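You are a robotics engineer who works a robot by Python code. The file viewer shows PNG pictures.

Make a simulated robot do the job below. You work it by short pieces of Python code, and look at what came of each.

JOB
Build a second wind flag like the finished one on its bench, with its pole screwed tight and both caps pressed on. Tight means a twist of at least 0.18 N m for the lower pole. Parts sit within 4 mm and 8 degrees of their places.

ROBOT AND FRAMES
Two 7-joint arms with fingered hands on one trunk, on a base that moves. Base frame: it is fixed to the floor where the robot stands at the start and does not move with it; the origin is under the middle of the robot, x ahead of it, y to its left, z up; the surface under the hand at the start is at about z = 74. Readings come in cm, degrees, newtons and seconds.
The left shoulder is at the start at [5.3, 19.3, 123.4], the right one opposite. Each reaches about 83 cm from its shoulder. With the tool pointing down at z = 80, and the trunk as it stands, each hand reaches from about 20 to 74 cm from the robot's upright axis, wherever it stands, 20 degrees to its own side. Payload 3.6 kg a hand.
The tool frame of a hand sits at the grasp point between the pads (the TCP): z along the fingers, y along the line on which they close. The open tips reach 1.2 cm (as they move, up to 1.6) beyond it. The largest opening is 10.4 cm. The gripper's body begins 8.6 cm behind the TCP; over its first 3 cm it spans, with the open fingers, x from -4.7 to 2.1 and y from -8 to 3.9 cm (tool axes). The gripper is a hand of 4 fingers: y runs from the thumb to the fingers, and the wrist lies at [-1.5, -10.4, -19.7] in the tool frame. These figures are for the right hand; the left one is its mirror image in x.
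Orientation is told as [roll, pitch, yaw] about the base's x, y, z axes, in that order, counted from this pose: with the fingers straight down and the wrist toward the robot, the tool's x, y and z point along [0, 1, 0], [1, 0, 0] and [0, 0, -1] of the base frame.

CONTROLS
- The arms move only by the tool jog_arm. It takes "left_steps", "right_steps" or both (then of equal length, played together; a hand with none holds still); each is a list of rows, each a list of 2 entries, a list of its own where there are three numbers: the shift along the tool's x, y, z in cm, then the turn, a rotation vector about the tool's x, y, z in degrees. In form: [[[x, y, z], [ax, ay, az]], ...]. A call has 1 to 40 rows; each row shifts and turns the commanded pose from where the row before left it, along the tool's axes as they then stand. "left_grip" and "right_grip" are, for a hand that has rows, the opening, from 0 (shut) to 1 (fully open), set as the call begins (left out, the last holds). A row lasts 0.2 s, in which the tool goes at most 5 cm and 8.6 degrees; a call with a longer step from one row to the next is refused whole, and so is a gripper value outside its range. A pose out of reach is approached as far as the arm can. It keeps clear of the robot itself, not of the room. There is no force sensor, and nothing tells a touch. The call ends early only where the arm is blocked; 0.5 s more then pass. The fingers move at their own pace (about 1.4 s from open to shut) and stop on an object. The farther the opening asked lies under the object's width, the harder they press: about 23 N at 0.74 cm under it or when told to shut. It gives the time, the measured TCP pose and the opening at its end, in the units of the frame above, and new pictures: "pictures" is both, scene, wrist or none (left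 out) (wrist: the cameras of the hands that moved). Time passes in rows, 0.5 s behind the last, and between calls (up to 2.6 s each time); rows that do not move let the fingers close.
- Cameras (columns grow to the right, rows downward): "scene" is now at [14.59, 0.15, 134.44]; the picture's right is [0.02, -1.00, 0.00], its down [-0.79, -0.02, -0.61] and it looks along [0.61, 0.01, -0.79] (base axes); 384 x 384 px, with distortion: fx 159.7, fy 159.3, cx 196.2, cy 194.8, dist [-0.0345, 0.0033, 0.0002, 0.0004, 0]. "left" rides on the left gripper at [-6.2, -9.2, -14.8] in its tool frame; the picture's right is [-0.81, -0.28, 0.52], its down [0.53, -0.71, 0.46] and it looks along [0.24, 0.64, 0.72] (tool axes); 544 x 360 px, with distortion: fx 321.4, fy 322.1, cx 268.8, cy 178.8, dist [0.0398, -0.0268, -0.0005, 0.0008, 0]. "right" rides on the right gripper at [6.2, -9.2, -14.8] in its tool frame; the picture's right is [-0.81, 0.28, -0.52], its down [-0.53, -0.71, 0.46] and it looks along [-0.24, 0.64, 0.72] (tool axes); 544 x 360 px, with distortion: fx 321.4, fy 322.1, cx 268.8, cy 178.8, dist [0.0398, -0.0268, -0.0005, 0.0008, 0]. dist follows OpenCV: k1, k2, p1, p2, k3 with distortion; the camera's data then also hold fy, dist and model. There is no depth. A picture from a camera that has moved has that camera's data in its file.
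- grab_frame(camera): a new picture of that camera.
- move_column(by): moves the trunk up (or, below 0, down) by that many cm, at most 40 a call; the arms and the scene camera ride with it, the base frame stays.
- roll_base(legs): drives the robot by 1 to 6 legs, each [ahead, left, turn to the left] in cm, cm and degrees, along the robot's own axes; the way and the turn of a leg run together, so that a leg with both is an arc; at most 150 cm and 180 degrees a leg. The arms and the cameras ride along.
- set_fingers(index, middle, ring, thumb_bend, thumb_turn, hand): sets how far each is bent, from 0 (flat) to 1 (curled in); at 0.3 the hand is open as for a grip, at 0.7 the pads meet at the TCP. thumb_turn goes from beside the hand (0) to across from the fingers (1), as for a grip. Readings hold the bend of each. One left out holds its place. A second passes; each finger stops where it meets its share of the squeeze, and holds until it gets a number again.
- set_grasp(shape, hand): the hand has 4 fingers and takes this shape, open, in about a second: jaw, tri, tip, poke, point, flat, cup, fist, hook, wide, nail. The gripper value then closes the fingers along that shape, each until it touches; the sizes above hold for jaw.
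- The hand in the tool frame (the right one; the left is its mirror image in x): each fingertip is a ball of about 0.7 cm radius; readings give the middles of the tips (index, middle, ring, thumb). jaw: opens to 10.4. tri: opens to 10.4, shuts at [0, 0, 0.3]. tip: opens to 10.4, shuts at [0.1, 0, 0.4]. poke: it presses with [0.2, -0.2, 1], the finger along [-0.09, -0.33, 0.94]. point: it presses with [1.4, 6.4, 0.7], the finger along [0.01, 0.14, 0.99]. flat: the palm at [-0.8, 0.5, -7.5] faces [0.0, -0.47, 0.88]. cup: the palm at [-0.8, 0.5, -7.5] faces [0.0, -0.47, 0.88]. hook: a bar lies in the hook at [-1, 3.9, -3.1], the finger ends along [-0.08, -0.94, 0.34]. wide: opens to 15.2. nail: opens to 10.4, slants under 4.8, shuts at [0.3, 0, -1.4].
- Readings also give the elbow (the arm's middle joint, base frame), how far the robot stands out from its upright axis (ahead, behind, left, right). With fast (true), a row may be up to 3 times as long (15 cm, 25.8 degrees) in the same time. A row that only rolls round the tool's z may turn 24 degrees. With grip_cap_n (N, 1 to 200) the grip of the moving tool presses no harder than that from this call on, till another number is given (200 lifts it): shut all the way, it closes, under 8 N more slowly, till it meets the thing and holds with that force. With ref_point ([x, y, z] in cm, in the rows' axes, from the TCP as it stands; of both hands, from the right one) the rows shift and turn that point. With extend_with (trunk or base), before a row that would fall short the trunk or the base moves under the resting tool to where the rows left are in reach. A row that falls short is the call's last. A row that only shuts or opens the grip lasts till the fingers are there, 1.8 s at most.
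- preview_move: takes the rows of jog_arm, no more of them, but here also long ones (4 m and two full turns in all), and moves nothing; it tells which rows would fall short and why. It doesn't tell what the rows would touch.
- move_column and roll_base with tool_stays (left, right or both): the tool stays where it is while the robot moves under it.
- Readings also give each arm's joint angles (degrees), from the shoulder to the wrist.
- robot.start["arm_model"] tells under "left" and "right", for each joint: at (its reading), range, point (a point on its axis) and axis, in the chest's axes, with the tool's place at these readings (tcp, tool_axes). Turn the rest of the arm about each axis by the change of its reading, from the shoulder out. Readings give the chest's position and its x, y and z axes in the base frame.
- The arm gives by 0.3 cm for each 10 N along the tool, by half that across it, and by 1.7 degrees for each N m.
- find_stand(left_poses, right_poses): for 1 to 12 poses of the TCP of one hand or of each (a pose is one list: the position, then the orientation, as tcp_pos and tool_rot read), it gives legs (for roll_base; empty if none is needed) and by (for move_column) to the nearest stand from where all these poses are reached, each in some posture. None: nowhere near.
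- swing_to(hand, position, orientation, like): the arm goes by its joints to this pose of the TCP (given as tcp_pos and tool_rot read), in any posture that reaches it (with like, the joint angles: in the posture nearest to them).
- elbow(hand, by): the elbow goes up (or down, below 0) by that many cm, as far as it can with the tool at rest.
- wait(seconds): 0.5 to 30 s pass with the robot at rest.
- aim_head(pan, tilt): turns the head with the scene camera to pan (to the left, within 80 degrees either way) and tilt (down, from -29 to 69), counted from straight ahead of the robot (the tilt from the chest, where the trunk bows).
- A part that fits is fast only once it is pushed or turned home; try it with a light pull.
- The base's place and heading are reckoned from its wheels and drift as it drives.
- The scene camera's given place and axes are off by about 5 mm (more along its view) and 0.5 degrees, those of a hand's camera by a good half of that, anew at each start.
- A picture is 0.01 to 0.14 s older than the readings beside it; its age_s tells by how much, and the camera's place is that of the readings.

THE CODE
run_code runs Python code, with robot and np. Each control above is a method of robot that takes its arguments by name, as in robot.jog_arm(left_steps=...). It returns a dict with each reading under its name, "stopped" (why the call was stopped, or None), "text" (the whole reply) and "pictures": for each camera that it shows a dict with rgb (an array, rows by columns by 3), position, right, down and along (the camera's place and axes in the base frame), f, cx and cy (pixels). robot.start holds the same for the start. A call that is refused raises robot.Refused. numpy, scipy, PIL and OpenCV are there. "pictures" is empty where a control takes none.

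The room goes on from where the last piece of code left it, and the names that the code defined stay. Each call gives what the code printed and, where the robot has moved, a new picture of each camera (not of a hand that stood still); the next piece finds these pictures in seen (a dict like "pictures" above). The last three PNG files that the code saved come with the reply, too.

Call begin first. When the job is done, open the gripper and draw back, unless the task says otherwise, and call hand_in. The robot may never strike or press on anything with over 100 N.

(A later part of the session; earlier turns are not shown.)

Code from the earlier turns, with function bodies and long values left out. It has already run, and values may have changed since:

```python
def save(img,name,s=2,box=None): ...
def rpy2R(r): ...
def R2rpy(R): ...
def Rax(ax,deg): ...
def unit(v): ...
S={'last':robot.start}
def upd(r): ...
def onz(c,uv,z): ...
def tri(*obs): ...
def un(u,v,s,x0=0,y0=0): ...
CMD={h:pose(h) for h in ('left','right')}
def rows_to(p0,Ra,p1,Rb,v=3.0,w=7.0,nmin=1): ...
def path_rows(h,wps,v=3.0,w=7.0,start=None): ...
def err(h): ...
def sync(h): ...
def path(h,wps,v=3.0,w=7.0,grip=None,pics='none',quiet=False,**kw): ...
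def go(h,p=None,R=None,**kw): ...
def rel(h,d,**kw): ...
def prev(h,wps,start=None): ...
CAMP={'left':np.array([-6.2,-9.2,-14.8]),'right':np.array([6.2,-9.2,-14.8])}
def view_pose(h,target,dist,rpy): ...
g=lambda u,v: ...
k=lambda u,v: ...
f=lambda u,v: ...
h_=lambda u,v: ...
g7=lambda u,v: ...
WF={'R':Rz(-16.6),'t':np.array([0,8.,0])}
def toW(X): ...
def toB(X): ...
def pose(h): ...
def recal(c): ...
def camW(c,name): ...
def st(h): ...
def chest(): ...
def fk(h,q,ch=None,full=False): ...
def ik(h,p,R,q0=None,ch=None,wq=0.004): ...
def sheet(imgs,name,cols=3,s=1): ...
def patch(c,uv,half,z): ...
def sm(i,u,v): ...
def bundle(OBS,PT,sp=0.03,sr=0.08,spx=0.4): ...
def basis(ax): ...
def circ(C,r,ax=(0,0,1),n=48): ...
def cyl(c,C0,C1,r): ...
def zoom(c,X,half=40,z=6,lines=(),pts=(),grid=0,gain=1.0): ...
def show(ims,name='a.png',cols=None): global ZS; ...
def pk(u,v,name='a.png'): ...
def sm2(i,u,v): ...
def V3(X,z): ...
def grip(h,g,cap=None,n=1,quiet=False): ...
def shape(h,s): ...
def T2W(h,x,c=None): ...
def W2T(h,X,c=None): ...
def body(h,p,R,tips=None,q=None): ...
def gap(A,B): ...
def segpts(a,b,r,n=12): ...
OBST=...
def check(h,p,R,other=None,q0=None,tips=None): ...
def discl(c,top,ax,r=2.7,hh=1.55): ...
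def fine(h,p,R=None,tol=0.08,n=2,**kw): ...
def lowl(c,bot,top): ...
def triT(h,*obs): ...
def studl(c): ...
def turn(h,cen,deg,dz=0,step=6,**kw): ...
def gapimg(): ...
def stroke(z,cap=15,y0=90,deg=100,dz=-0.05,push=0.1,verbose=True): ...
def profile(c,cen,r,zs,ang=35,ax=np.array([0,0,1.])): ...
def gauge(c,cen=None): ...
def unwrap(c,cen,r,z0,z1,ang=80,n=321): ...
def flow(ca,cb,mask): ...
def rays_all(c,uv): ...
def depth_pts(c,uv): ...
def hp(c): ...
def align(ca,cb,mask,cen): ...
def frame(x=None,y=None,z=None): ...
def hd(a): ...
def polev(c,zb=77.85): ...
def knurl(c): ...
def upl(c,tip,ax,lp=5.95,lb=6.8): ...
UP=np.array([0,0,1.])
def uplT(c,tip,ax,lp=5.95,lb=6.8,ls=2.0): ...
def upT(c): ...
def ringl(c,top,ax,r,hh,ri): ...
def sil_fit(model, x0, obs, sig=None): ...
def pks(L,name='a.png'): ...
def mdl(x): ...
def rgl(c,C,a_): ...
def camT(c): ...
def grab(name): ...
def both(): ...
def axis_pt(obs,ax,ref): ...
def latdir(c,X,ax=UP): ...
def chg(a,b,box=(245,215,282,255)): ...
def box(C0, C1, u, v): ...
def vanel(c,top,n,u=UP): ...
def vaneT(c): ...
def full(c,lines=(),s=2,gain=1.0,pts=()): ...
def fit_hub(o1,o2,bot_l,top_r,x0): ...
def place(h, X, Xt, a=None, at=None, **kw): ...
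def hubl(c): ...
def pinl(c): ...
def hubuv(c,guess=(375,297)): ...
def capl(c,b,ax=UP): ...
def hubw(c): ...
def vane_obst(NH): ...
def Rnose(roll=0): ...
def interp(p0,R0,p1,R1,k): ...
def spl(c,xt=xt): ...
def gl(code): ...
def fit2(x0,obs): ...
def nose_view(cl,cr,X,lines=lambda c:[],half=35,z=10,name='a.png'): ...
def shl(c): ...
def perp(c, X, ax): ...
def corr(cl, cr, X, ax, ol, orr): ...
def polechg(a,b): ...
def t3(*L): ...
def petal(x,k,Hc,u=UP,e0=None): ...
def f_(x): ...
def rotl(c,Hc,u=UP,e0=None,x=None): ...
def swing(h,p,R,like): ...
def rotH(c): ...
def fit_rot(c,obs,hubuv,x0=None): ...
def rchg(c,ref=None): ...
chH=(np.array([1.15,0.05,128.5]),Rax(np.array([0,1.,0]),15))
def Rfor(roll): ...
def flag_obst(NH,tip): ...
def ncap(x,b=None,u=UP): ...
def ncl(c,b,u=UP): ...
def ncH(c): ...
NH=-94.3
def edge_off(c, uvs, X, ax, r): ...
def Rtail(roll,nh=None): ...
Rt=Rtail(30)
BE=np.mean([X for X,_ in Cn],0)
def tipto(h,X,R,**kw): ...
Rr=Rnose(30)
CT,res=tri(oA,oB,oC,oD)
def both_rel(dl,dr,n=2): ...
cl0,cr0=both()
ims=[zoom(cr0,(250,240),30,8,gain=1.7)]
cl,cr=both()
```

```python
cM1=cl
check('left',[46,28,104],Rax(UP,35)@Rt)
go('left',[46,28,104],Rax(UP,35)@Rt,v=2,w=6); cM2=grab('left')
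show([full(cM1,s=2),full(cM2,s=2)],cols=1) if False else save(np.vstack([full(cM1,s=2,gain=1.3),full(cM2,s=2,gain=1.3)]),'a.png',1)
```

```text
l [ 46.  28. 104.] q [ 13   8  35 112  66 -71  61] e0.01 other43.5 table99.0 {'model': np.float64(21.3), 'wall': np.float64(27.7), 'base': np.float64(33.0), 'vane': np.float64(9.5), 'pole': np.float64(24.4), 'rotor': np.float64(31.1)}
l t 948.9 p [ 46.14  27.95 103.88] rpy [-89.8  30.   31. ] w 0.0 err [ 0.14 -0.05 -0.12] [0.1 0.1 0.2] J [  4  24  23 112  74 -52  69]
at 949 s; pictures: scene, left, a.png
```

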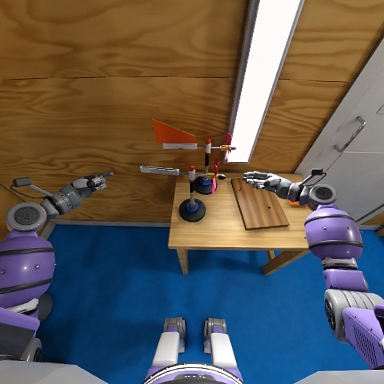

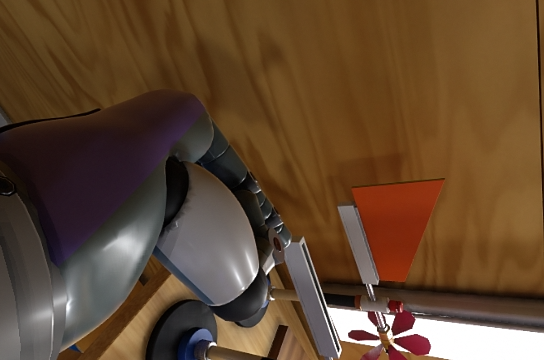

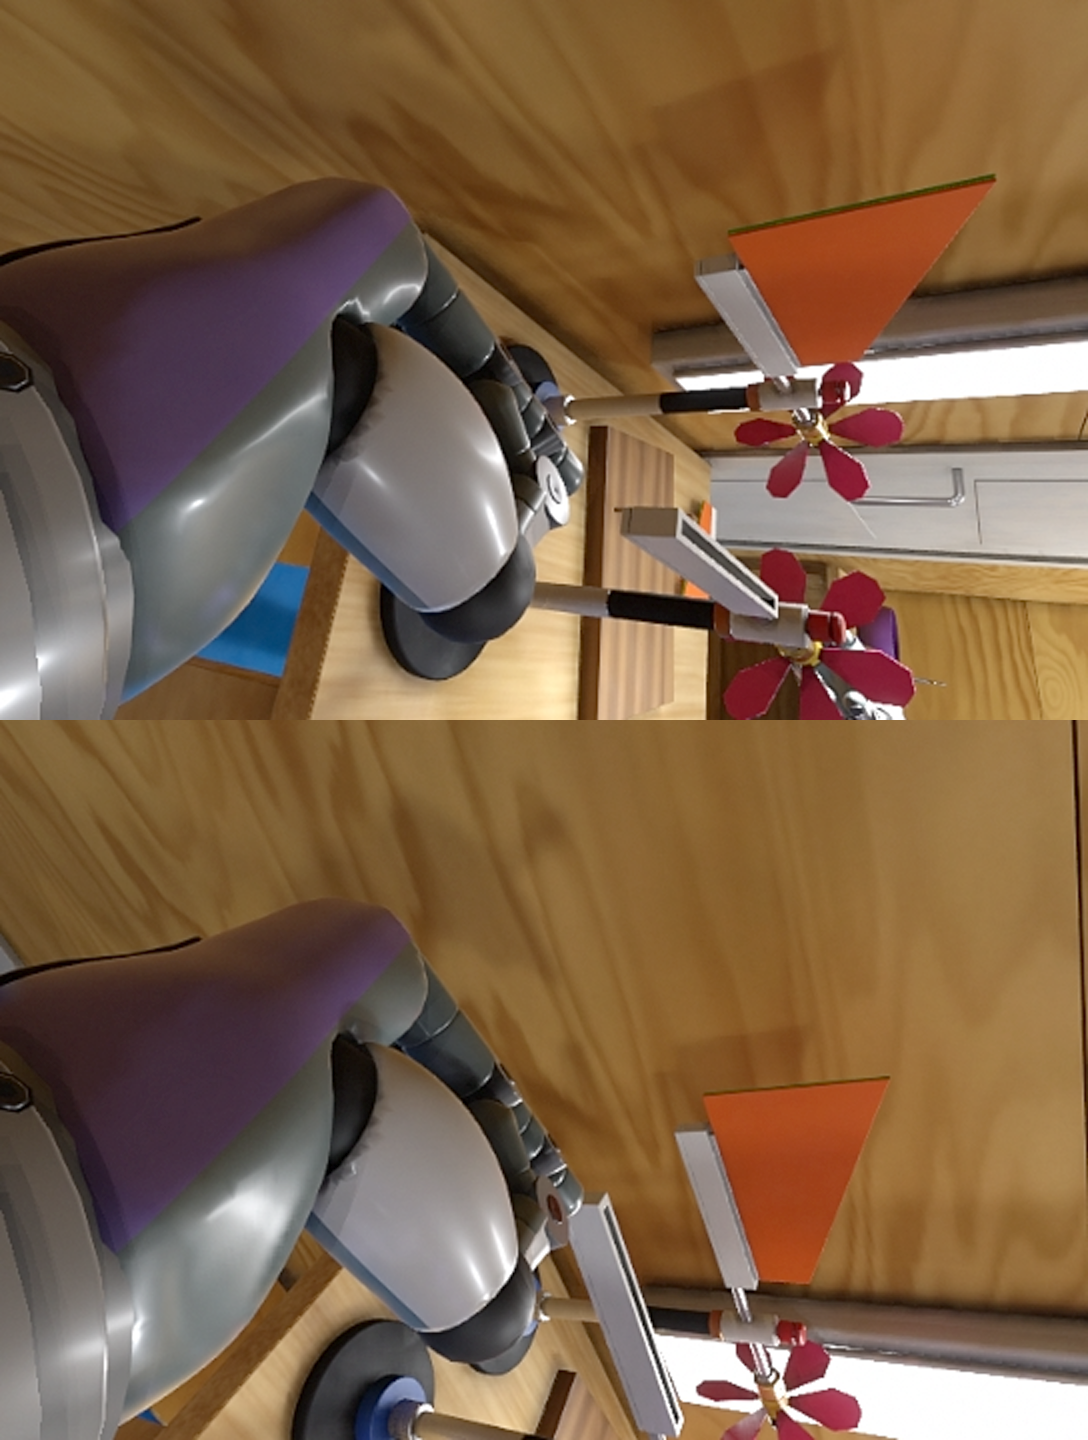

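```python
def pf_(c,u,v,y0=0): return (c,np.array([(u+.5)/2-.5,(v-y0+.5)/2-.5]))
for nm,a,b in [('rear bottom',(729,237),(705,1096)),('rear top',(996,180),(889,1079)),('front top',(862,362),(811,1283)),('front bottom',(800,366),(757,1282)),('bar rear top',(736,268),(706,1134)),('bar rear bot',(696,275),(676,1136)),('bar front top',(797,372),(754,1288))]:
    print(nm,*tri(pf_(cM1,*a),pf_(cM2,*b,720)))
go('left',[38,28,102],Rax(UP,35)@Rt,v=2.5,quiet=True)
p_,R_=CMD['right']; pa=np.array([50,-32,95.]); q=None
for p,R in interp(p_,R_,pa,rpy2R([0,0,-10]),5): q=check('right',p,R,q0=q)
go('right',pa,[0,0,-10],v=2,w=7)
r=upd(robot.move_column(by=-10,tool_stays='both')); print(r['stopped']); st('right'); st('left'); print(chest()[0])
FC=np.array([62,-50,76.])
for rpy,d_ in (([0,0,-10],34),([0,-20,-30],32),([0,-25,0],32)):
    p,R=view_pose('right',FC,d_,rpy); print(rpy); check('right',p,R)
```

```text
rear bottom [ 68.06  17.46 100.91] [0.1 0.1]
rear top [ 68.1   17.43 111.  ] [0.03 0.03]
front top [ 67.79   2.07 104.31] [0.04 0.04]
front bottom [ 68.19   1.4  100.55] [0.01 0.01]
bar rear top [ 68.14  14.57 100.29] [0. 0.]
bar rear bot [68.2 14.5 98.2] [0.03 0.03]
bar front top [ 67.94   1.04 100.29] [0. 0.]
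r [ 50.52 -20.78  97.91] q [ 27  32   1  88  80 -66  42] e0.00 other46.8 table20.4 {'model': np.float64(10.7), 'wall': np.float64(20.1), 'base': np.float64(26.7), 'vane': np.float64(10.2), 'pole': np.float64(20.5), 'rotor': np.float64(12.4)}
r [ 50.39 -23.59  97.19] q [ 30  38  -3  92  70 -69  41] e0.00 other49.5 table20.6 {'model': np.float64(12.8), 'wall': np.float64(20.1), 'base': np.float64(28.5), 'vane': np.float64(12.9), 'pole': np.float64(23.2), 'rotor': np.float64(15.1)}
r [ 50.26 -26.39  96.46] q [ 32  42  -8  96  59 -71  40] e0.00 other52.3 table20.2 {'model': np.float64(15.1), 'wall': np.float64(20.3), 'base': np.float64(30.3), 'vane': np.float64(15.8), 'pole': np.float64(26.0), 'rotor': np.float64(17.9)}
r [ 50.13 -29.2   95.73] q [ 34  45 -14 101  46 -73  38] e0.00 other51.1 table19.9 {'model': np.float64(17.5), 'wall': np.float64(20.5), 'base': np.float64(32.0), 'vane': np.float64(18.8), 'pole': np.float64(27.7), 'rotor': np.float64(19.1)}
r [ 50. -32.  95.] q [ 34  48 -20 105  32 -74  36] e0.00 other48.8 table19.6 {'model': np.float64(19.1), 'wall': np.float64(20.6), 'base': np.float64(33.7), 'vane': np.float64(18.0), 'pole': np.float64(25.6), 'rotor': np.float64(16.9)}
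r t 953.4 p [ 49.88 -31.86  95.11] rpy [-0.  -0.2 -9.9] w 3.67 err [-0.12  0.14  0.11] [-0.  -0.2  0.1] J [ 35  49 -21 105  32 -74  37]
None
r t 955.5 p [ 49.91 -31.85  95.33] rpy [-0.  -0.3 -9.9] w 3.67 err [-0.09  0.15  0.33] [-0.1 -0.3  0.1] J [ 51  55 -12 120  43 -90  39]
l t 955.5 p [ 37.96  27.91 102.08] rpy [-90.2  29.8  30.7] w 0.0 err [-0.04 -0.09  0.08] [-0.  -0.3  0.1] J [ -7  27  45 138  86 -54  80]
[  4.87  -0.03 118.62]
[0, 0, -10]
r [ 53.09 -57.62  90.7 ] q [ 54  60  -1  69  59 -68  -9] e0.01 other69.4 table15.4 {'model': np.float64(37.7), 'wall': np.float64(17.1), 'base': np.float64(53.6), 'vane': np.float64(38.9), 'pole': np.float64(48.8), 'rotor': np.float64(40.6)}
[0, -20, -30]
r [ 48.45 -52.44  85.97] q [ 16  45  20 106  19 -53  34] e0.00 other64.4 table9.7 {'model': np.float64(32.3), 'wall': np.float64(23.2), 'base': np.float64(41.8), 'vane': np.float64(30.3), 'pole': np.float64(40.3), 'rotor': np.float64(31.5)}
[0, -25, 0]
r [ 50.65 -58.89  85.02] q [ 44  84 -47  71  12  16  74] e0.02 other75.3 table8.6 {'model': np.float64(43.7), 'wall': np.float64(21.0), 'base': np.float64(52.7), 'vane': np.float64(43.4), 'pole': np.float64(53.4), 'rotor': np.float64(44.5)}
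at 956 s; pictures: scene, right, left
```

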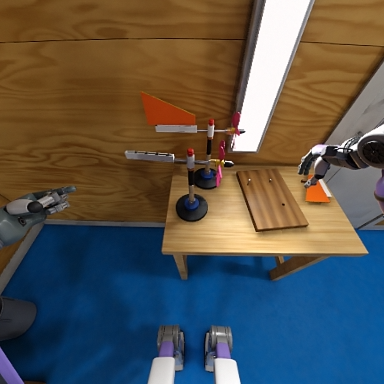

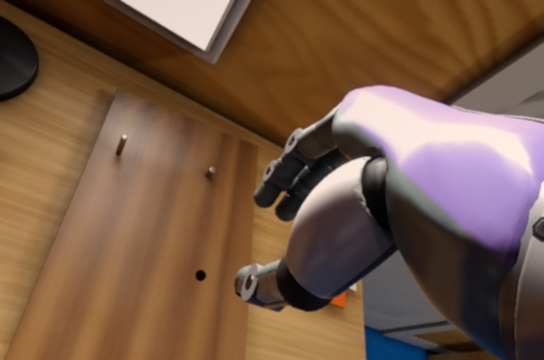

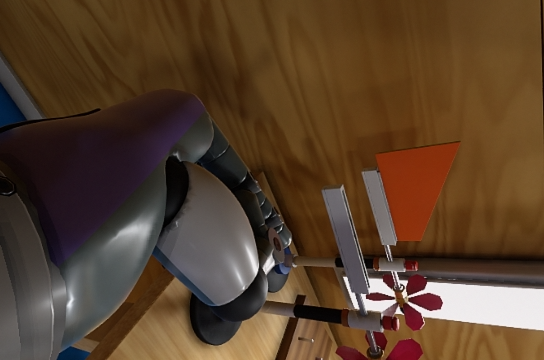

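```python
CF=[]
for rpy,d_ in (([0,0,-10],34),([0,-20,-30],32)):
    p,R=view_pose('right',FC,d_,rpy); go('right',p,R,v=2.5,w=6); CF.append(grab('right'))
save(np.vstack([full(c,s=2,gain=1.3) for c in CF]),'a.png',1)
```

```text
r t 958.2 p [ 53.21 -57.76  90.89] rpy [ 0.1 -0.2 -9.9] w 3.67 err [ 0.12 -0.13  0.19] [ 0.1 -0.2  0.1] J [ 55  62  -4  68  61 -66  -8]
r t 959.7 p [ 48.26 -52.56  86.21] rpy [  0.1 -20.4 -29.8] w 3.67 err [-0.19 -0.12  0.24] [-0.1 -0.4  0.2] J [ 14  46  20 106  19 -52  36]
at 960 s; pictures: scene, right, a.png
```

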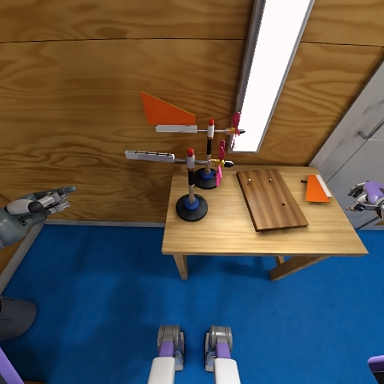

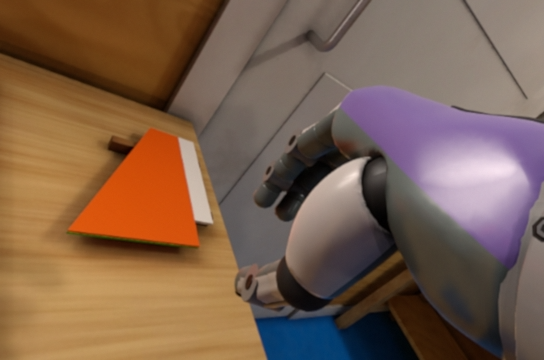

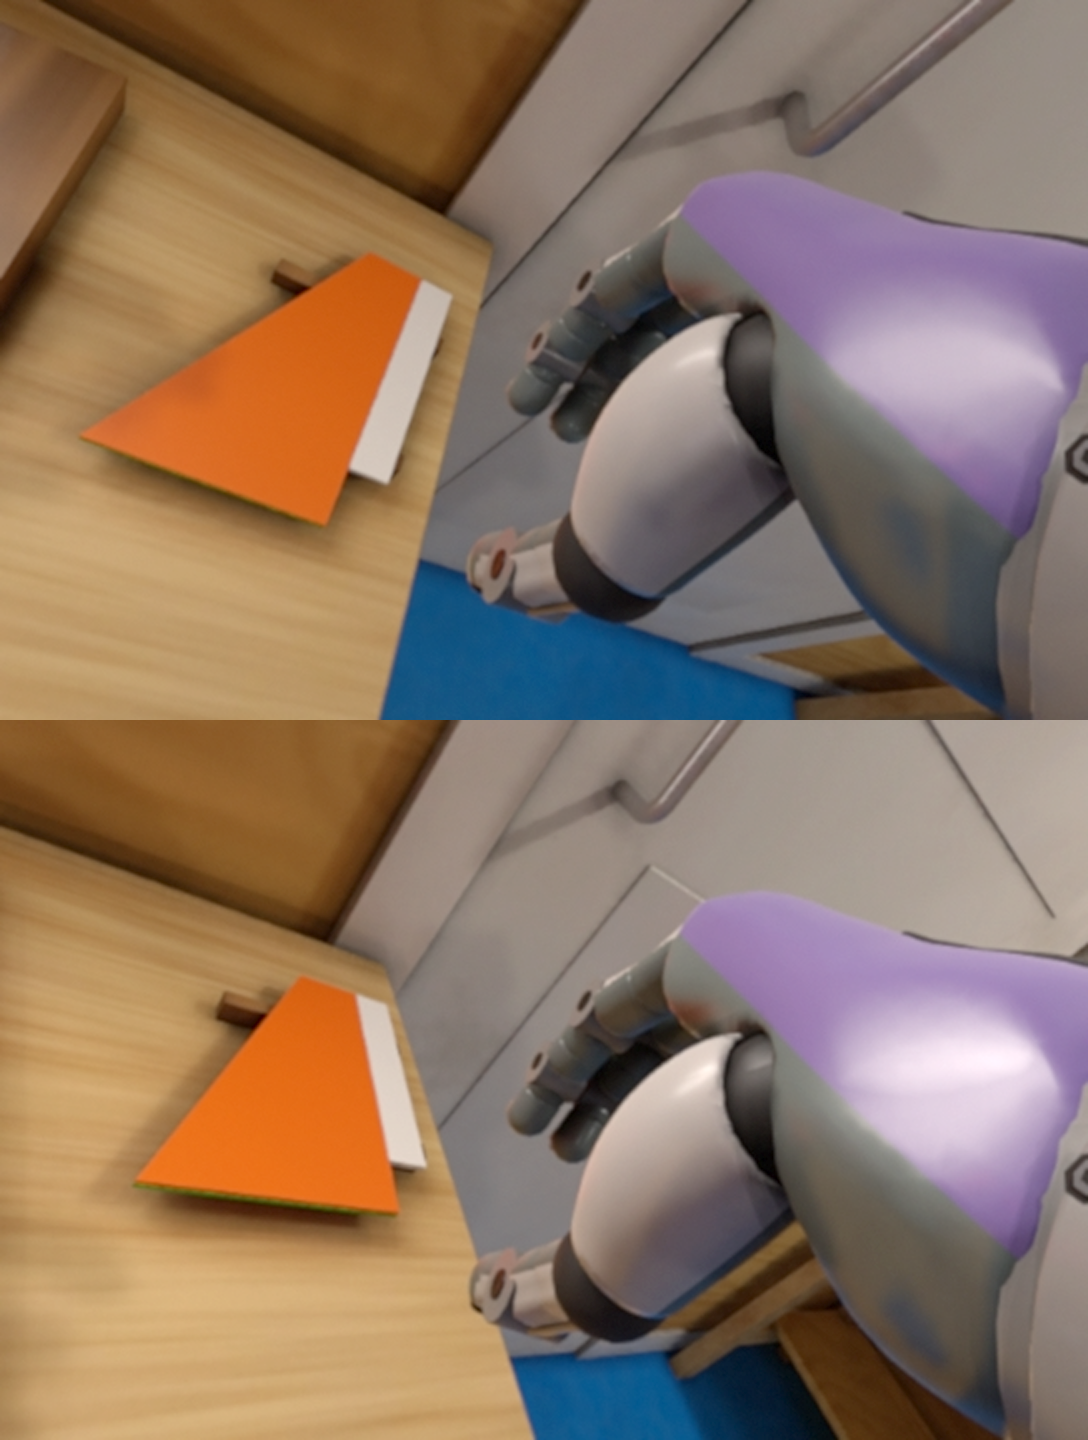

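```python
FN={}
for nm,a,b in [('RT',(81,435),(135,1183)),('RB',(326,524),(399,1213)),('FT',(370,252),(301,976)),('FB',(421,279),(356,994)),('TF',(453,296),(387,1004)),('TR',(388,484),(426,1165)),('TR0',(349,470),(389,1162)),('rail',(279,259),(224,992)),('tcorner',(494,243),(386,965))]:
    X,r_=tri(pf_(CF[0],*a),pf_(CF[1],*b,720)); FN[nm]=X; print(nm,X,r_)
for uv in ((380,720),(440,480)): print(onz(*pf_(CF[0],*uv),74))
for rpy,d_ in (([0,-45,-30],30),([0,-50,-45],30),([0,-45,-60],28)):
    p,R=view_pose('right',np.array([58,-49,75.]),d_,rpy); print(rpy,(p+R@CAMP['right']).round(1)); check('right',p,R)
```

```text
RT [ 55.51 -45.22  75.85] [0.04 0.04]
RB [ 55.07 -55.43  75.89] [0.03 0.03]
FT [ 70.86 -52.77  75.96] [0.06 0.06]
FB [ 70.62 -56.04  76.08] [0.06 0.06]
TF [ 70.64 -58.2   76.01] [0. 0.]
TR [ 57.85 -57.55  76.07] [0.05 0.05]
TR0 [ 57.91 -55.6   75.89] [0.02 0.02]
rail [ 67.81 -48.63  75.67] [0.06 0.06]
tcorner [ 78.14 -60.57  74.38] [0.13 0.13]
[ 48.36 -60.74  74.  ]
[ 59.94 -60.83  74.  ]
[0, -45, -30] [ 31.8 -36.8  83. ]
r [ 43.4  -50.64  79.06] q [  8  12  31 101  -2  -8  22] e0.00 other50.3 table1.9 {'model': np.float64(38.3), 'wall': np.float64(29.1), 'base': np.float64(36.6), 'vane': np.float64(34.2), 'pole': np.float64(40.1), 'rotor': np.float64(32.9)}
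[0, -50, -45] [ 35.4 -30.   80.5]
r [ 43.25 -46.58  78.01] q [  6  32  -4 102 -67 -55 104] e0.01 other57.8 table0.7 {'model': np.float64(32.9), 'wall': np.float64(29.5), 'base': np.float64(28.5), 'vane': np.float64(28.7), 'pole': np.float64(32.4), 'rotor': np.float64(26.8)}
[0, -45, -60] [ 42.5 -26.9  82.5]
r [ 45.64 -44.69  78.52] q [ 19  23  -7 100 -61 -70  89] e0.01 other52.0 table1.4 {'model': np.float64(25.2), 'wall': np.float64(27.2), 'base': np.float64(23.5), 'vane': np.float64(22.4), 'pole': np.float64(26.7), 'rotor': np.float64(20.7)}
at 960 s; pictures: none, as the robot has not moved
```

```python
e1=unit(np.r_[(FN['FB']-FN['RB'])[:2],0]); e2=np.cross(UP,e1); FO=V3(FN['RB'],75.93)
FG={k:np.round([(X-FO)@e1,(X-FO)@e2],2) for k,X in FN.items()}; print(FG, np.degrees(np.arctan2(e1[1],e1[0])))
def toBpose(p,R):
    if np.shape(R)==(3,): R=rpy2R(R)
    return [float(t) for t in np.r_[toB(np.array(p,float)),R2rpy(WF['R'].T@R)]]
pg=FO+e1*9+e2*2.2
for yaw in (75,-105):
    r=robot.find_stand(right_poses=[toBpose(pg,[0,0,yaw]),toBpose(pg+[0,0,6],[0,0,yaw])]); print(yaw,r['text'][:300])
for dy in (0,20,30,40):
  for ch in (chest(),):
    c_=(ch[0]+[0,-dy,0],ch[1])
    for yaw in (75,):
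        q,e=ik('right',pg,[0,0,yaw],q0=[60,40,-20,60,70,-60,-80],ch=c_); print(dy,yaw,q.round(0),round(e,2))
```

```text
{'RT': array([ 0.03, 10.22]), 'RB': array([0., 0.]), 'FT': array([15.66,  3.28]), 'FB': array([15.55,  0.  ]), 'TF': array([15.66, -2.15]), 'TR': array([ 2.85, -2.01]), 'TR0': array([ 2.84, -0.06]), 'rail': array([12.45,  7.29]), 'tcorner': array([23.25, -4.22])} -2.2625726115941345
75 legs: [[15.0, -15.0, 0.0]]
by: -20.0
-105 legs: [[15.0, -15.0, 0.0]]
by: -10.0
0 75 [  89.   38.  -23.   11.   73.  -77. -116.] 11.83
20 75 [  90.   24.  -23.   11.   70.  -76. -104.] 3.99
30 75 [ 91.  16. -24.  11.  68. -73. -97.] 1.53
40 75 [ 91.   7. -26.  12.  66. -69. -89.] 0.26
at 960 s; pictures: scene
```

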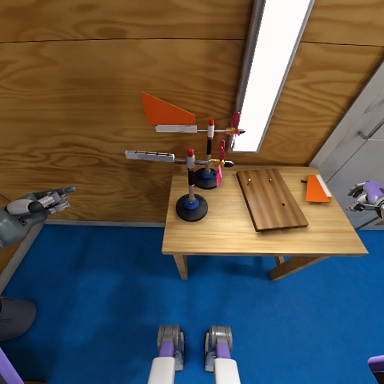

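```python
def RF_right(opt):   # tool axes in the fin frame (e1,e2,e3)
    a=np.radians(13); y=np.array([np.sin(a),np.cos(a),0])*(1 if opt=='B' else -1); return frame(y=y,z=[0,0,-1])
pF_right=np.array([7.8,2.2,0.35])
def RF_left(al): a=np.radians(al); return frame(y=[0,0,-1],z=[np.cos(a),-np.sin(a),0])
pF_left=np.array([2.8,5.0,-0.17])
Ftab=np.column_stack([e1,e2,UP])
chL=(np.array([9.,0,110.]),Rax(np.array([0,1.,0]),38))
print(chest())
for opt,q0 in (('A',[60,20,-40,60,-30,-60,120]),('B',[60,40,-20,60,70,-60,-80])):
    for dx,dy in ((0,0),(0,20),(0,35),(5,35),(8,40)):
        for ch in (chest(),chL):
            q,e=ik('right',FO+Ftab@pF_right,Ftab@RF_right(opt),q0=q0,ch=(ch[0]+[dx,-dy,0],ch[1])); print(opt,dx,dy,round(ch[0][2]),q.round(0),round(e,2))
Fv=np.column_stack([[0,-1,0],[0,0,1],[-1,0,0.]])
for yaw in (0,20,35):
  for tilt in (0,30):
    F=Rax(UP,yaw)@Rax(np.array([0,1.,0]),tilt)@Fv; O=np.array([48,3,102.])
    qr,er=ik('right',O+F@pF_right,F@RF_right('B'),q0=[20,20,0,100,0,20,0],ch=chH)
    ql,el=ik('left',O+F@pF_left,F@RF_left(10),q0=[25,21,7,85,85,-66,20],ch=chH)
    print(yaw,tilt,qr.round(0),round(er,2),ql.round(0),round(el,2))
```

```text
(array([  4.87,  -0.02, 118.62]), array([[ 0.89, -0.  ,  0.46],
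       [ 0.  ,  1.  ,  0.  ],
       [-0.46,  0.  ,  0.89]]))
A 0 0 119 [ 91.  23. -21.  11.  -8. -70.  96.] 4.69
A 0 0 110 [104.  27. -20.  21.  -8. -86.  89.] 0.02
A 0 20 119 [ 92.   6. -23.  11. -12. -85. 110.] 1.12
A 0 20 110 [ 100.   28.  -57.   58.   28. -113.  121.] 0.02
A 0 35 119 [ 92.  -8. -23.  11. -14. -92. 122.] 1.82
A 0 35 110 [  89.  -15.    6.   53.  -52. -113.   98.] 0.01
A 5 35 119 [  76.   -3.  -24.   43.  -16. -109.  119.] 0.0
A 5 35 110 [  78.  -21.    9.   73.  -63. -113.   87.] 0.91
A 8 40 119 [  69.  -12.  -13.   52.  -33. -113.  115.] 0.01
A 8 40 110 [  70.  -21.    0.   78.  -59. -113.   92.] 4.73
B 0 0 119 [  89.   39.  -22.   11.   72.  -78. -116.] 10.97
B 0 0 110 [ 108.   43.  -23.   11.   70.  -90. -113.] 6.95
B 0 20 119 [  90.   25.  -23.   11.   70.  -78. -104.] 3.03
B 0 20 110 [ 94.  35. -23.  42.  75. -92. -85.] 0.01
B 0 35 119 [ 85.  15. -27.  24.  69. -74. -87.] 0.02
B 0 35 110 [ 86.  28. -27.  66.  72. -86. -61.] 0.0
B 5 35 119 [ 70.  25. -29.  58.  72. -77. -71.] 0.0
B 5 35 110 [ 77.  34. -26.  83.  75. -85. -54.] 0.0
B 8 40 119 [ 64.  25. -31.  72.  69. -75. -60.] 0.0
B 8 40 110 [ 73.  33. -28.  94.  71. -84. -44.] 0.0
0 0 [  3. -17. -11.  95.   4.  44. -12.] 0.0 [ 25.   5.  -3. 109.  65. -58.  35.] 0.0
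0 30 [ -0. -21. -16. 117. -76. -15.  60.] 0.03 [ 36.   7.  -6. 102.  58. -76.  67.] 0.0
20 0 [ 11.  -0. -16.  93.   6.  36.   7.] 0.0 [ 15. -13.   1. 120.  38. -54.  38.] 0.01
20 30 [  9.  -4. -13. 117.   1. -16.   5.] 0.0 [ 27.  -8.   2. 115.  32. -75.  73.] 0.01
35 0 [ 20.  11. -23.  87.   7.  38.  22.] 0.0 [  9. -21.  -4. 123.  17. -42.  48.] 0.01
35 30 [ 21.  17. -22. 110.  17. -12.  13.] 0.0 [ 21. -21.   2. 121.  13. -70.  75.] 0.01
at 960 s; pictures: none, as the robot has not moved
```

```python
go('right',[40,-36,94],[0,-10,10],v=2.5,w=7)
check('left',[32,22,98],Rax(UP,45)@Rtail(10))
go('left',[32,24,98],Rax(UP,45)@Rtail(10),v=2.5,w=6)
print({k:v for k,v in S['last'].items() if 'stand' in k or 'base' in k or 'head' in k or 'out' in k})
r=robot.aim_head(pan=-55,tilt=35); c=camW(r['pictures']['scene'],'scene')
save(full(c,s=3),'a.png',1)
```

```text
r t 961.9 p [ 39.64 -35.95  94.06] rpy [-0.2 -9.9 10.1] w 3.67 err [-0.36  0.05  0.06] [-0.2  0.1  0.1] J [-10  58  42 134  62 -60  11]
l [32. 22. 98.] q [-18  -6  35 142  94 -42  27] e1.98 other50.6 table99.0 {'model': np.float64(33.2), 'wall': np.float64(42.1), 'base': np.float64(30.3), 'vane': np.float64(19.7), 'pole': np.float64(26.0), 'rotor': np.float64(28.3)}
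l t 962.7 p [ 35.38  26.28 100.35] rpy [-89.8  21.1  35.2] w 0.0 err [3.38 2.28 2.35] [-6.7  8.9 -5.5] J [-13  14  43 143  83 -47  66]
{'left hand out of reach, approached as far as the arm can': 'row 2 (row 2: joint 4 at its end (1 is at the shoulder); short by 0.5 cm and 1.0 degrees)', "left joints allow a turn about the tool's z of": [230.0, 0.0], 'robot x, y, heading': [-0.07, 8.11, 16.6], 'stands out': [45.8, 26.0, 43.9, 54.0], 'head pan, tilt': [1.1, 52.5]}
at 964 s; pictures: scene, right, left, a.png
```

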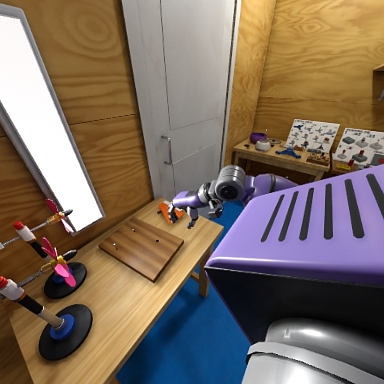

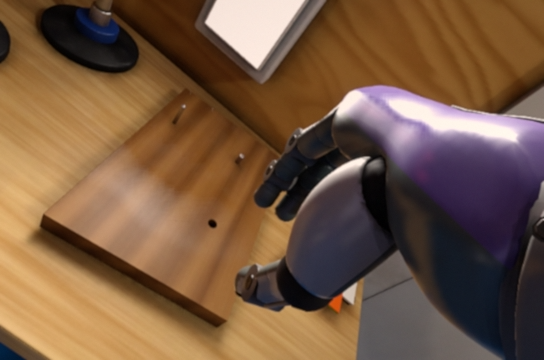

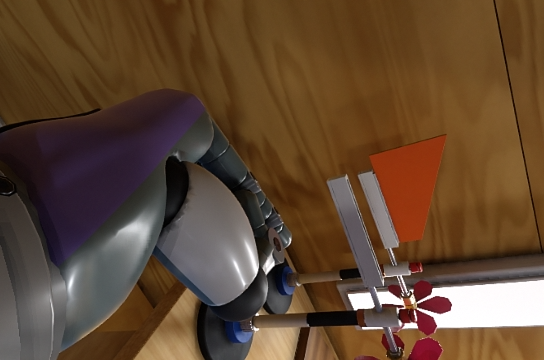

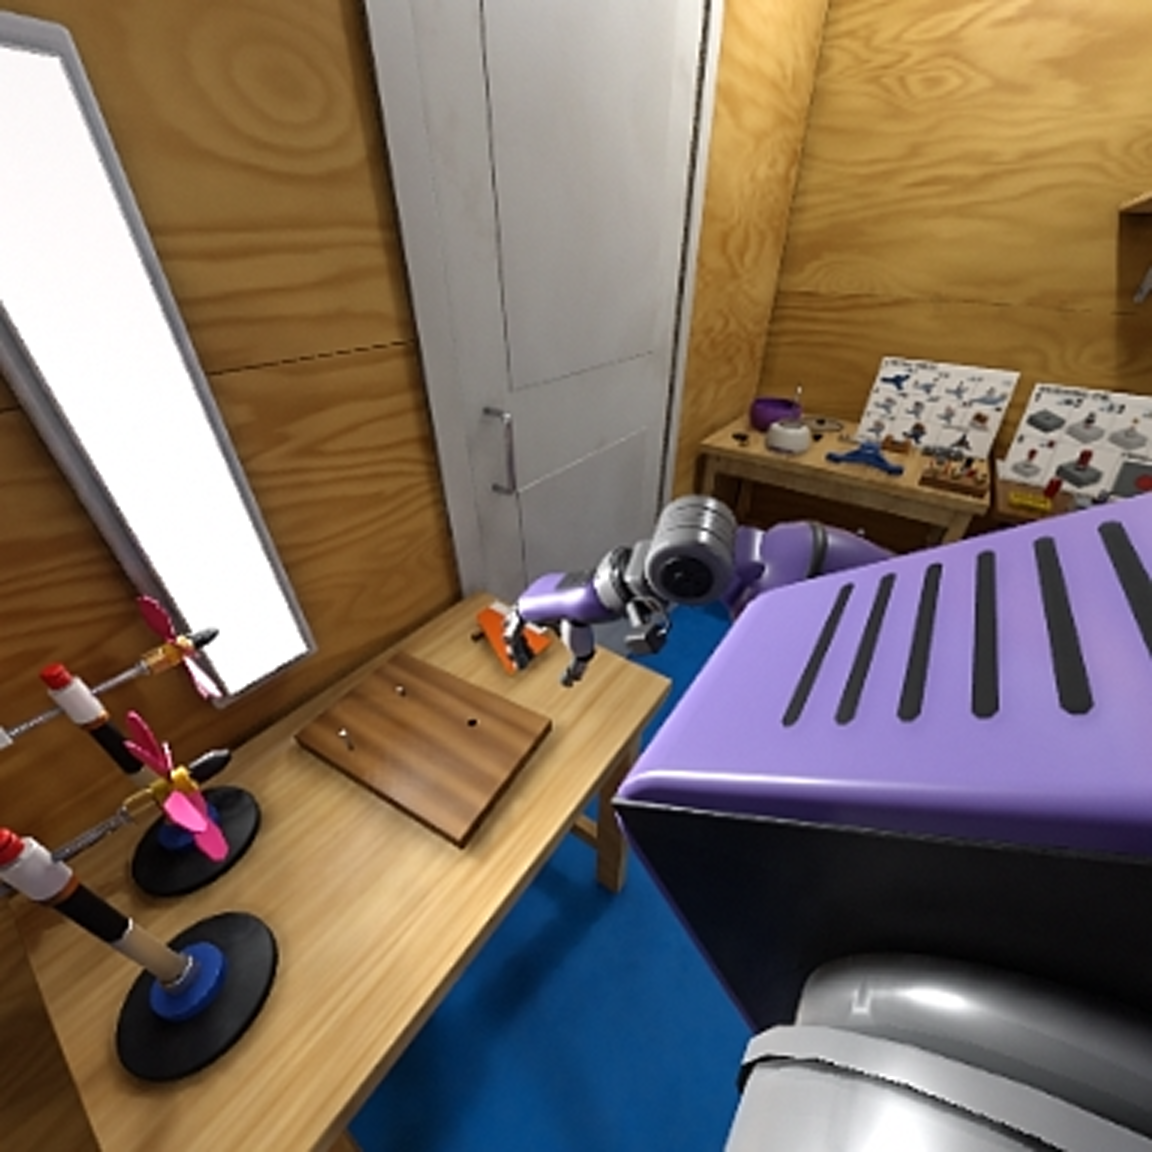

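```python
sync('left')
A_=body('left',*pose('left'),None,S['last']['left_joint angles']); print('left max x',(A_[:,0]+A_[:,3]).max())
print(min(min(gap(A_+[0,-d,0,0],OBST[k]) for k in ('rotor','vane','pole')) for d in range(0,40,2)))
upd(robot.aim_head(pan=0,tilt=52))
r=upd(robot.roll_base(legs=[[0,-38,0]])); print(r['stopped'],r['robot x, y, heading'])
sync('left'); sync('right'); st('left'); st('right'); print(chest()[0])
```

```text
left max x 36.957648477404724
7.721358111217488
None [10.44, -28.73, 16.0]
l t 969.9 p [ 35.5  -12.51 100.31] rpy [-89.8  21.1  34.4] w 0.0 err [0. 0. 0.] [0. 0. 0.] J [-13  14  43 143  83 -47  66]
r t 969.9 p [ 39.21 -74.53  94.16] rpy [-0.2 -9.9  9.2] w 3.67 err [0. 0. 0.] [0. 0. 0.] J [-10  58  42 134  62 -60  11]
[  4.77 -38.22 118.62]
at 970 s; pictures: scene, right, left
```

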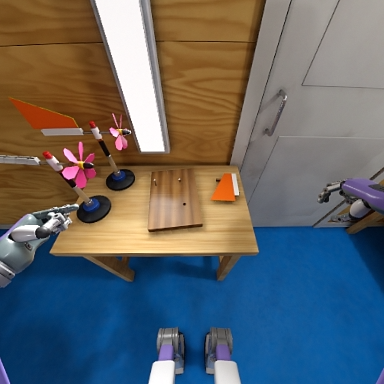

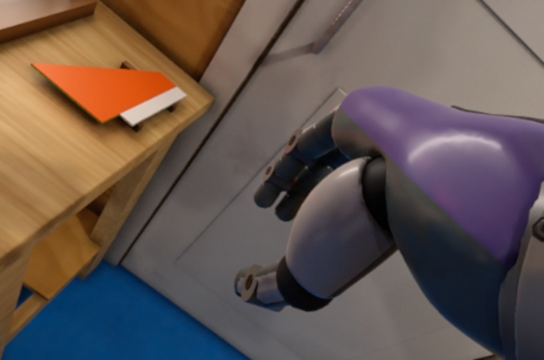

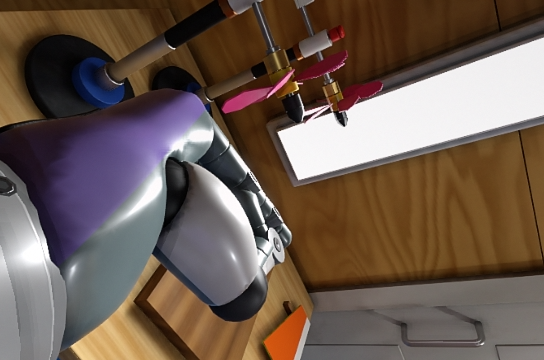

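```python
cl,cr=both()
show([zoom(cl,(305,80),65,10,gain=1.5)],'b.png')
def finl(O,F,th=0.35):
    P=np.array([[0,0],[0,10.2],[15.6,3.3],[15.6,-2.05],[2.85,-2.05],[2.85,0],[0,0]]); 
    return [O+np.c_[P,np.zeros(len(P))]@F.T, O+np.array([[2.85,0,0],[15.6,0,0]])@F.T]
show([zoom(cr,(110,95),90,6,gain=1.3,lines=finl(FO,Ftab))])
Rg=Ftab@RF_right('B'); pg=FO+Ftab@pF_right; print(pg,R2rpy(Rg))
p_,R_=CMD['right']; q=None
for p,R in interp(p_,R_,pg+[-4,0,10],Rg,5)+[(pg+[0,0,5],Rg),(pg,Rg)]: q=check('right',p,R,q0=q)
```

```text
[ 62.96 -53.54  76.28] [ 0.    0.   74.74]
r [ 43.16 -70.33  92.58] q [ -4  76  24 127  68 -46  10] e0.00 other52.7 table99.0 {'model': np.float64(54.8), 'wall': np.float64(28.0), 'base': np.float64(67.2), 'vane': np.float64(58.2), 'pole': np.float64(68.6), 'rotor': np.float64(60.5)}
r [ 47.11 -66.13  91.01] q [ 37  61  -7 117  70 -63  -9] e0.01 other50.7 table99.0 {'model': np.float64(49.1), 'wall': np.float64(23.4), 'base': np.float64(62.1), 'vane': np.float64(53.3), 'pole': np.float64(63.5), 'rotor': np.float64(55.4)}
r [ 51.06 -61.94  89.43] q [ 54  50 -19 105  72 -72 -24] e0.00 other47.6 table14.3 {'model': np.float64(43.7), 'wall': np.float64(19.1), 'base': np.float64(57.2), 'vane': np.float64(48.7), 'pole': np.float64(58.7), 'rotor': np.float64(50.5)}
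r [ 55.01 -57.74  87.86] q [ 66  39 -28  89  74 -78 -39] e0.00 other45.0 table12.4 {'model': np.float64(38.7), 'wall': np.float64(15.3), 'base': np.float64(52.6), 'vane': np.float64(44.6), 'pole': np.float64(54.3), 'rotor': np.float64(45.9)}
r [ 58.96 -53.54  86.28] q [ 78  27 -34  68  74 -83 -56] e0.00 other43.1 table10.9 {'model': np.float64(33.9), 'wall': np.float64(11.4), 'base': np.float64(48.2), 'vane': np.float64(41.1), 'pole': np.float64(50.2), 'rotor': np.float64(41.8)}
r [ 62.96 -53.54  81.28] q [ 84  18 -35  42  73 -77 -72] e0.01 other45.5 table5.9 {'model': np.float64(34.2), 'wall': np.float64(7.4), 'base': np.float64(47.6), 'vane': np.float64(43.2), 'pole': np.float64(50.9), 'rotor': np.float64(43.1)}
r [ 62.96 -53.54  76.28] q [ 86  13 -35  26  74 -71 -83] e0.01 other43.2 table0.9 {'model': np.float64(35.7), 'wall': np.float64(7.5), 'base': np.float64(46.8), 'vane': np.float64(44.4), 'pole': np.float64(50.9), 'rotor': np.float64(44.3)}
at 970 s; pictures: b.png, a.png
```

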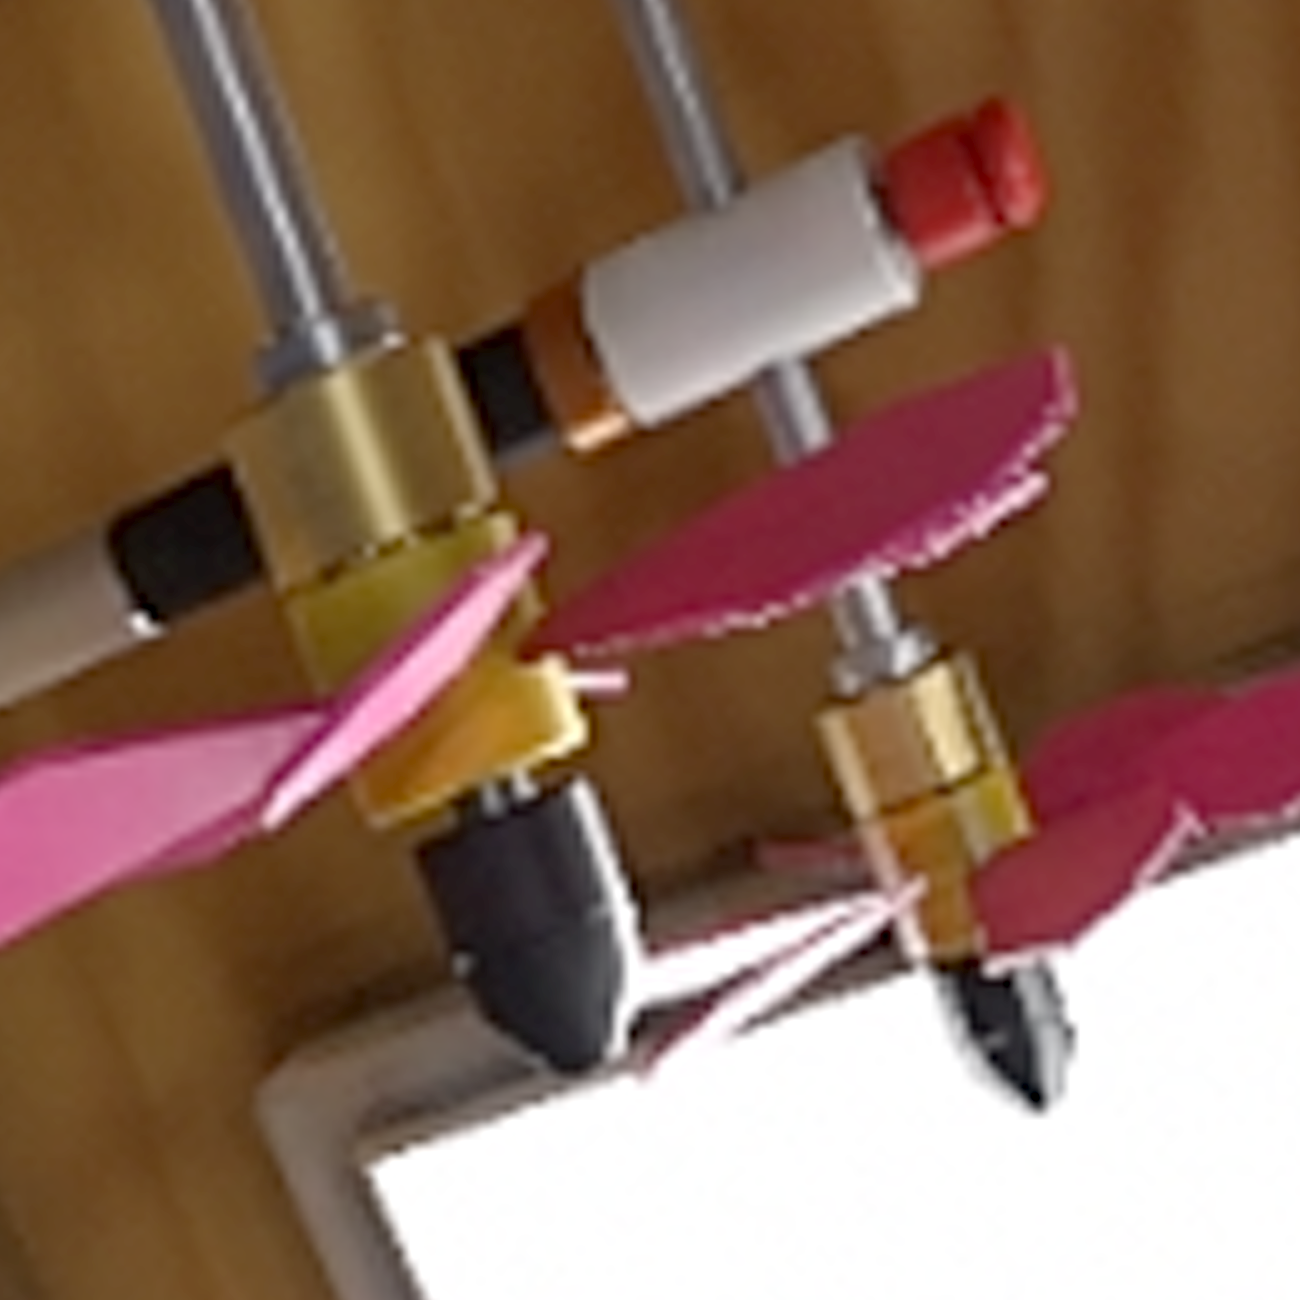

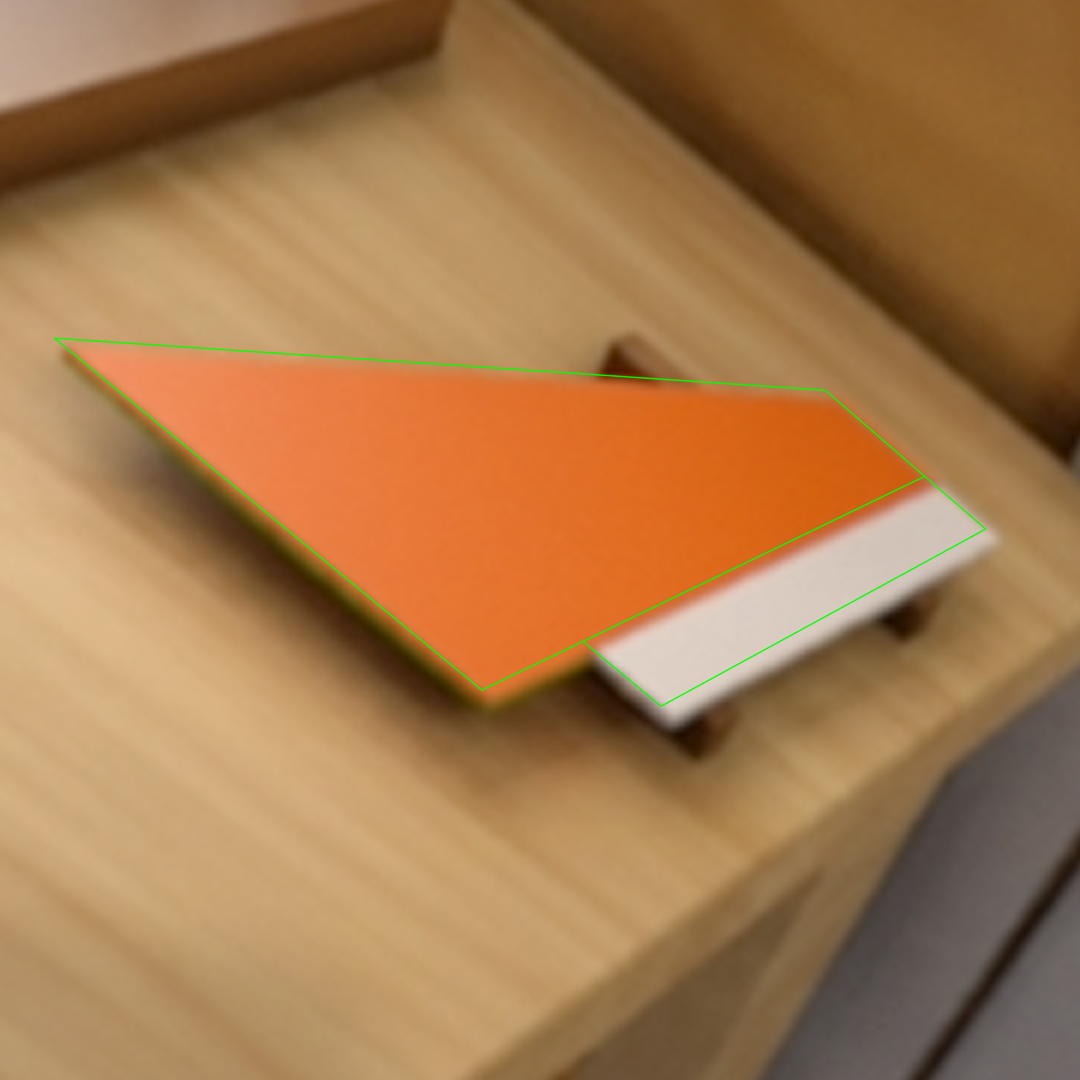

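```python
chH2=(np.array([1.0,-38.2,128.7]),chH[1])
def chk(h,p,R,ch,q0,other=None):
    q,e=ik(h,p,R,q0=q0,ch=ch); A=body(h,p,R,None,None)
    J=fk(h,q,ch,full=True)[2]; A=np.vstack([A]+[np.r_[J[5]+(J[3]-J[5])*s_,4.5+2*min(1,2*s_)] for s_ in np.linspace(0,1,8)])
    print(h[0],np.round(p,1),q.round(0).astype(int),'e%.2f'%e,{k:round(float(gap(A,OBST[k])),1) for k in ('rotor','model','wall')},'table%.1f'%((A[A[:,0]>30,2]-A[A[:,0]>30,3]).min()-74)); return q,A
for ch in (chest(),chH2):
  for yaw,tilt,O in ((15,10,[50,-42,98]),(20,20,[48,-44,95]),(10,20,[50,-45,92])):
    F=Rax(UP,yaw)@Rax(np.array([0,1.,0]),tilt)@Fv; O=np.array(O,float); print(round(ch[0][2]),yaw,tilt)
    qr,Ar=chk('right',O+F@pF_right,F@RF_right('B'),ch,[20,20,0,100,0,20,0])
    ql,Al=chk('left',O+F@pF_left,F@RF_left(10),ch,[25,21,7,85,85,-66,20]); print('  gap',round(gap(Ar,Al),1))
    ql,Al=chk('left',O+F@(pF_left-[8,0,0]),F@RF_left(10),ch,ql)
```

```text
119 15 10
r [ 52.1 -49.5 100.2] [ 17   1  -8 120   8   7   6] e0.00 {'rotor': 38.2, 'model': 34.8, 'wall': 21.5} table14.8
l [ 51.7 -44.4 102.9] [ 36 -18  -7 124  23 -70  58] e0.01 {'rotor': 19.4, 'model': 22.3, 'wall': 20.1} table21.9
  gap 2.7
l [ 49.7 -36.7 102.9] [ 35 -11   4 131  36 -77  58] e0.00 {'rotor': 13.9, 'model': 17.3, 'wall': 22.4} table24.8
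119 20 20
r [ 51.1 -51.2  97.2] [ 15  11  -7 124  11  -3  11] e0.00 {'rotor': 42.0, 'model': 36.2, 'wall': 22.0} table15.6
l [ 50.7 -46.   99.6] [ 31 -21 -11 124  14 -69  68] e0.01 {'rotor': 22.1, 'model': 24.4, 'wall': 21.6} table21.7
  gap 2.7
l [ 48.  -38.5  99.6] [ 28 -13  -2 134  27 -76  67] e0.00 {'rotor': 17.0, 'model': 20.0, 'wall': 24.5} table21.7
119 10 20
r [ 51.8 -52.6  94.2] [ 13  -1  -4 119   6   2   5] e0.00 {'rotor': 40.2, 'model': 37.4, 'wall': 21.2} table13.0
l [ 52.3 -47.4  96.6] [ 37 -16  -8 113  29 -68  61] e0.01 {'rotor': 19.4, 'model': 23.0, 'wall': 19.2} table18.6
  gap 2.7
l [ 50.9 -39.6  96.6] [ 35  -9   1 119  40 -74  59] e0.00 {'rotor': 12.5, 'model': 17.9, 'wall': 20.6} table18.2
129 15 10
r [ 52.1 -49.5 100.2] [10  3 -9 94  8 28  8] e0.00 {'rotor': 38.2, 'model': 34.8, 'wall': 21.5} table14.8
l [ 51.7 -44.4 102.9] [ 21 -16  -3 105  35 -53  43] e0.01 {'rotor': 19.4, 'model': 22.3, 'wall': 20.1} table25.4
  gap 2.7
l [ 49.7 -36.7 102.9] [ 18  -8   4 112  46 -59  42] e0.00 {'rotor': 13.9, 'model': 17.3, 'wall': 22.4} table25.4
129 20 20
r [ 51.1 -51.2  97.2] [  7  12 -11  99  11  17  12] e0.00 {'rotor': 42.0, 'model': 36.2, 'wall': 22.0} table15.6
l [ 50.7 -46.   99.6] [ 17 -21  -4 104  26 -52  52] e0.01 {'rotor': 22.1, 'model': 24.4, 'wall': 21.6} table21.7
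  gap 2.7
l [ 48.  -38.5  99.6] [ 13 -13   2 113  36 -59  51] e0.00 {'rotor': 17.0, 'model': 20.0, 'wall': 24.5} table21.7
129 10 20
r [ 51.8 -52.6  94.2] [ 7  1 -5 92  8 22  5] e0.00 {'rotor': 40.2, 'model': 37.4, 'wall': 21.2} table13.0
l [ 52.3 -47.4  96.6] [ 26 -13  -5  90  40 -51  45] e0.01 {'rotor': 19.4, 'model': 23.0, 'wall': 19.2} table18.7
  gap 2.7
l [ 50.9 -39.6  96.6] [ 23  -5   0  97  50 -58  43] e0.00 {'rotor': 12.5, 'model': 17.9, 'wall': 20.6} table18.7
at 970 s; pictures: none, as the robot has not moved
```

```python
grip('right',1.0,cap=8,n=1)
path('right',[(pg+[-4,0,10],Rg),(pg+[0,0,5],Rg)],v=2.2,w=7)
cr=grab('right'); print(S['last']['right_fingertips'])
tp=[T2W('right',t,cr) for t in S['last']['right_fingertips']]
show([full(cr,finl(FO,Ftab),s=2,gain=1.3,pts=tp+[V3(t,75.8) for t in tp])])
```

```text
grip 1.0 w 10.39 tips [[0.89, 5.82, 0.31], [-0.76, 5.95, 0.43], [-2.51, -0.66, -5.52], [-0.09, -5.84, 0.14]] bend [0.3, 0.3, 0.95, 0.3, 0.97]
r t 975.9 p [ 62.87 -53.46  80.99] rpy [-0.  -0.3 74.9] w 10.39 err [-0.09  0.08 -0.29] [ 0.3 -0.1  0.2] J [ 85  19 -40  42  77 -75 -72]
[[0.89, 5.82, 0.31], [-0.76, 5.95, 0.43], [-2.51, -0.66, -5.52], [-0.09, -5.84, 0.14]]
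at 976 s; pictures: scene, right, a.png
```

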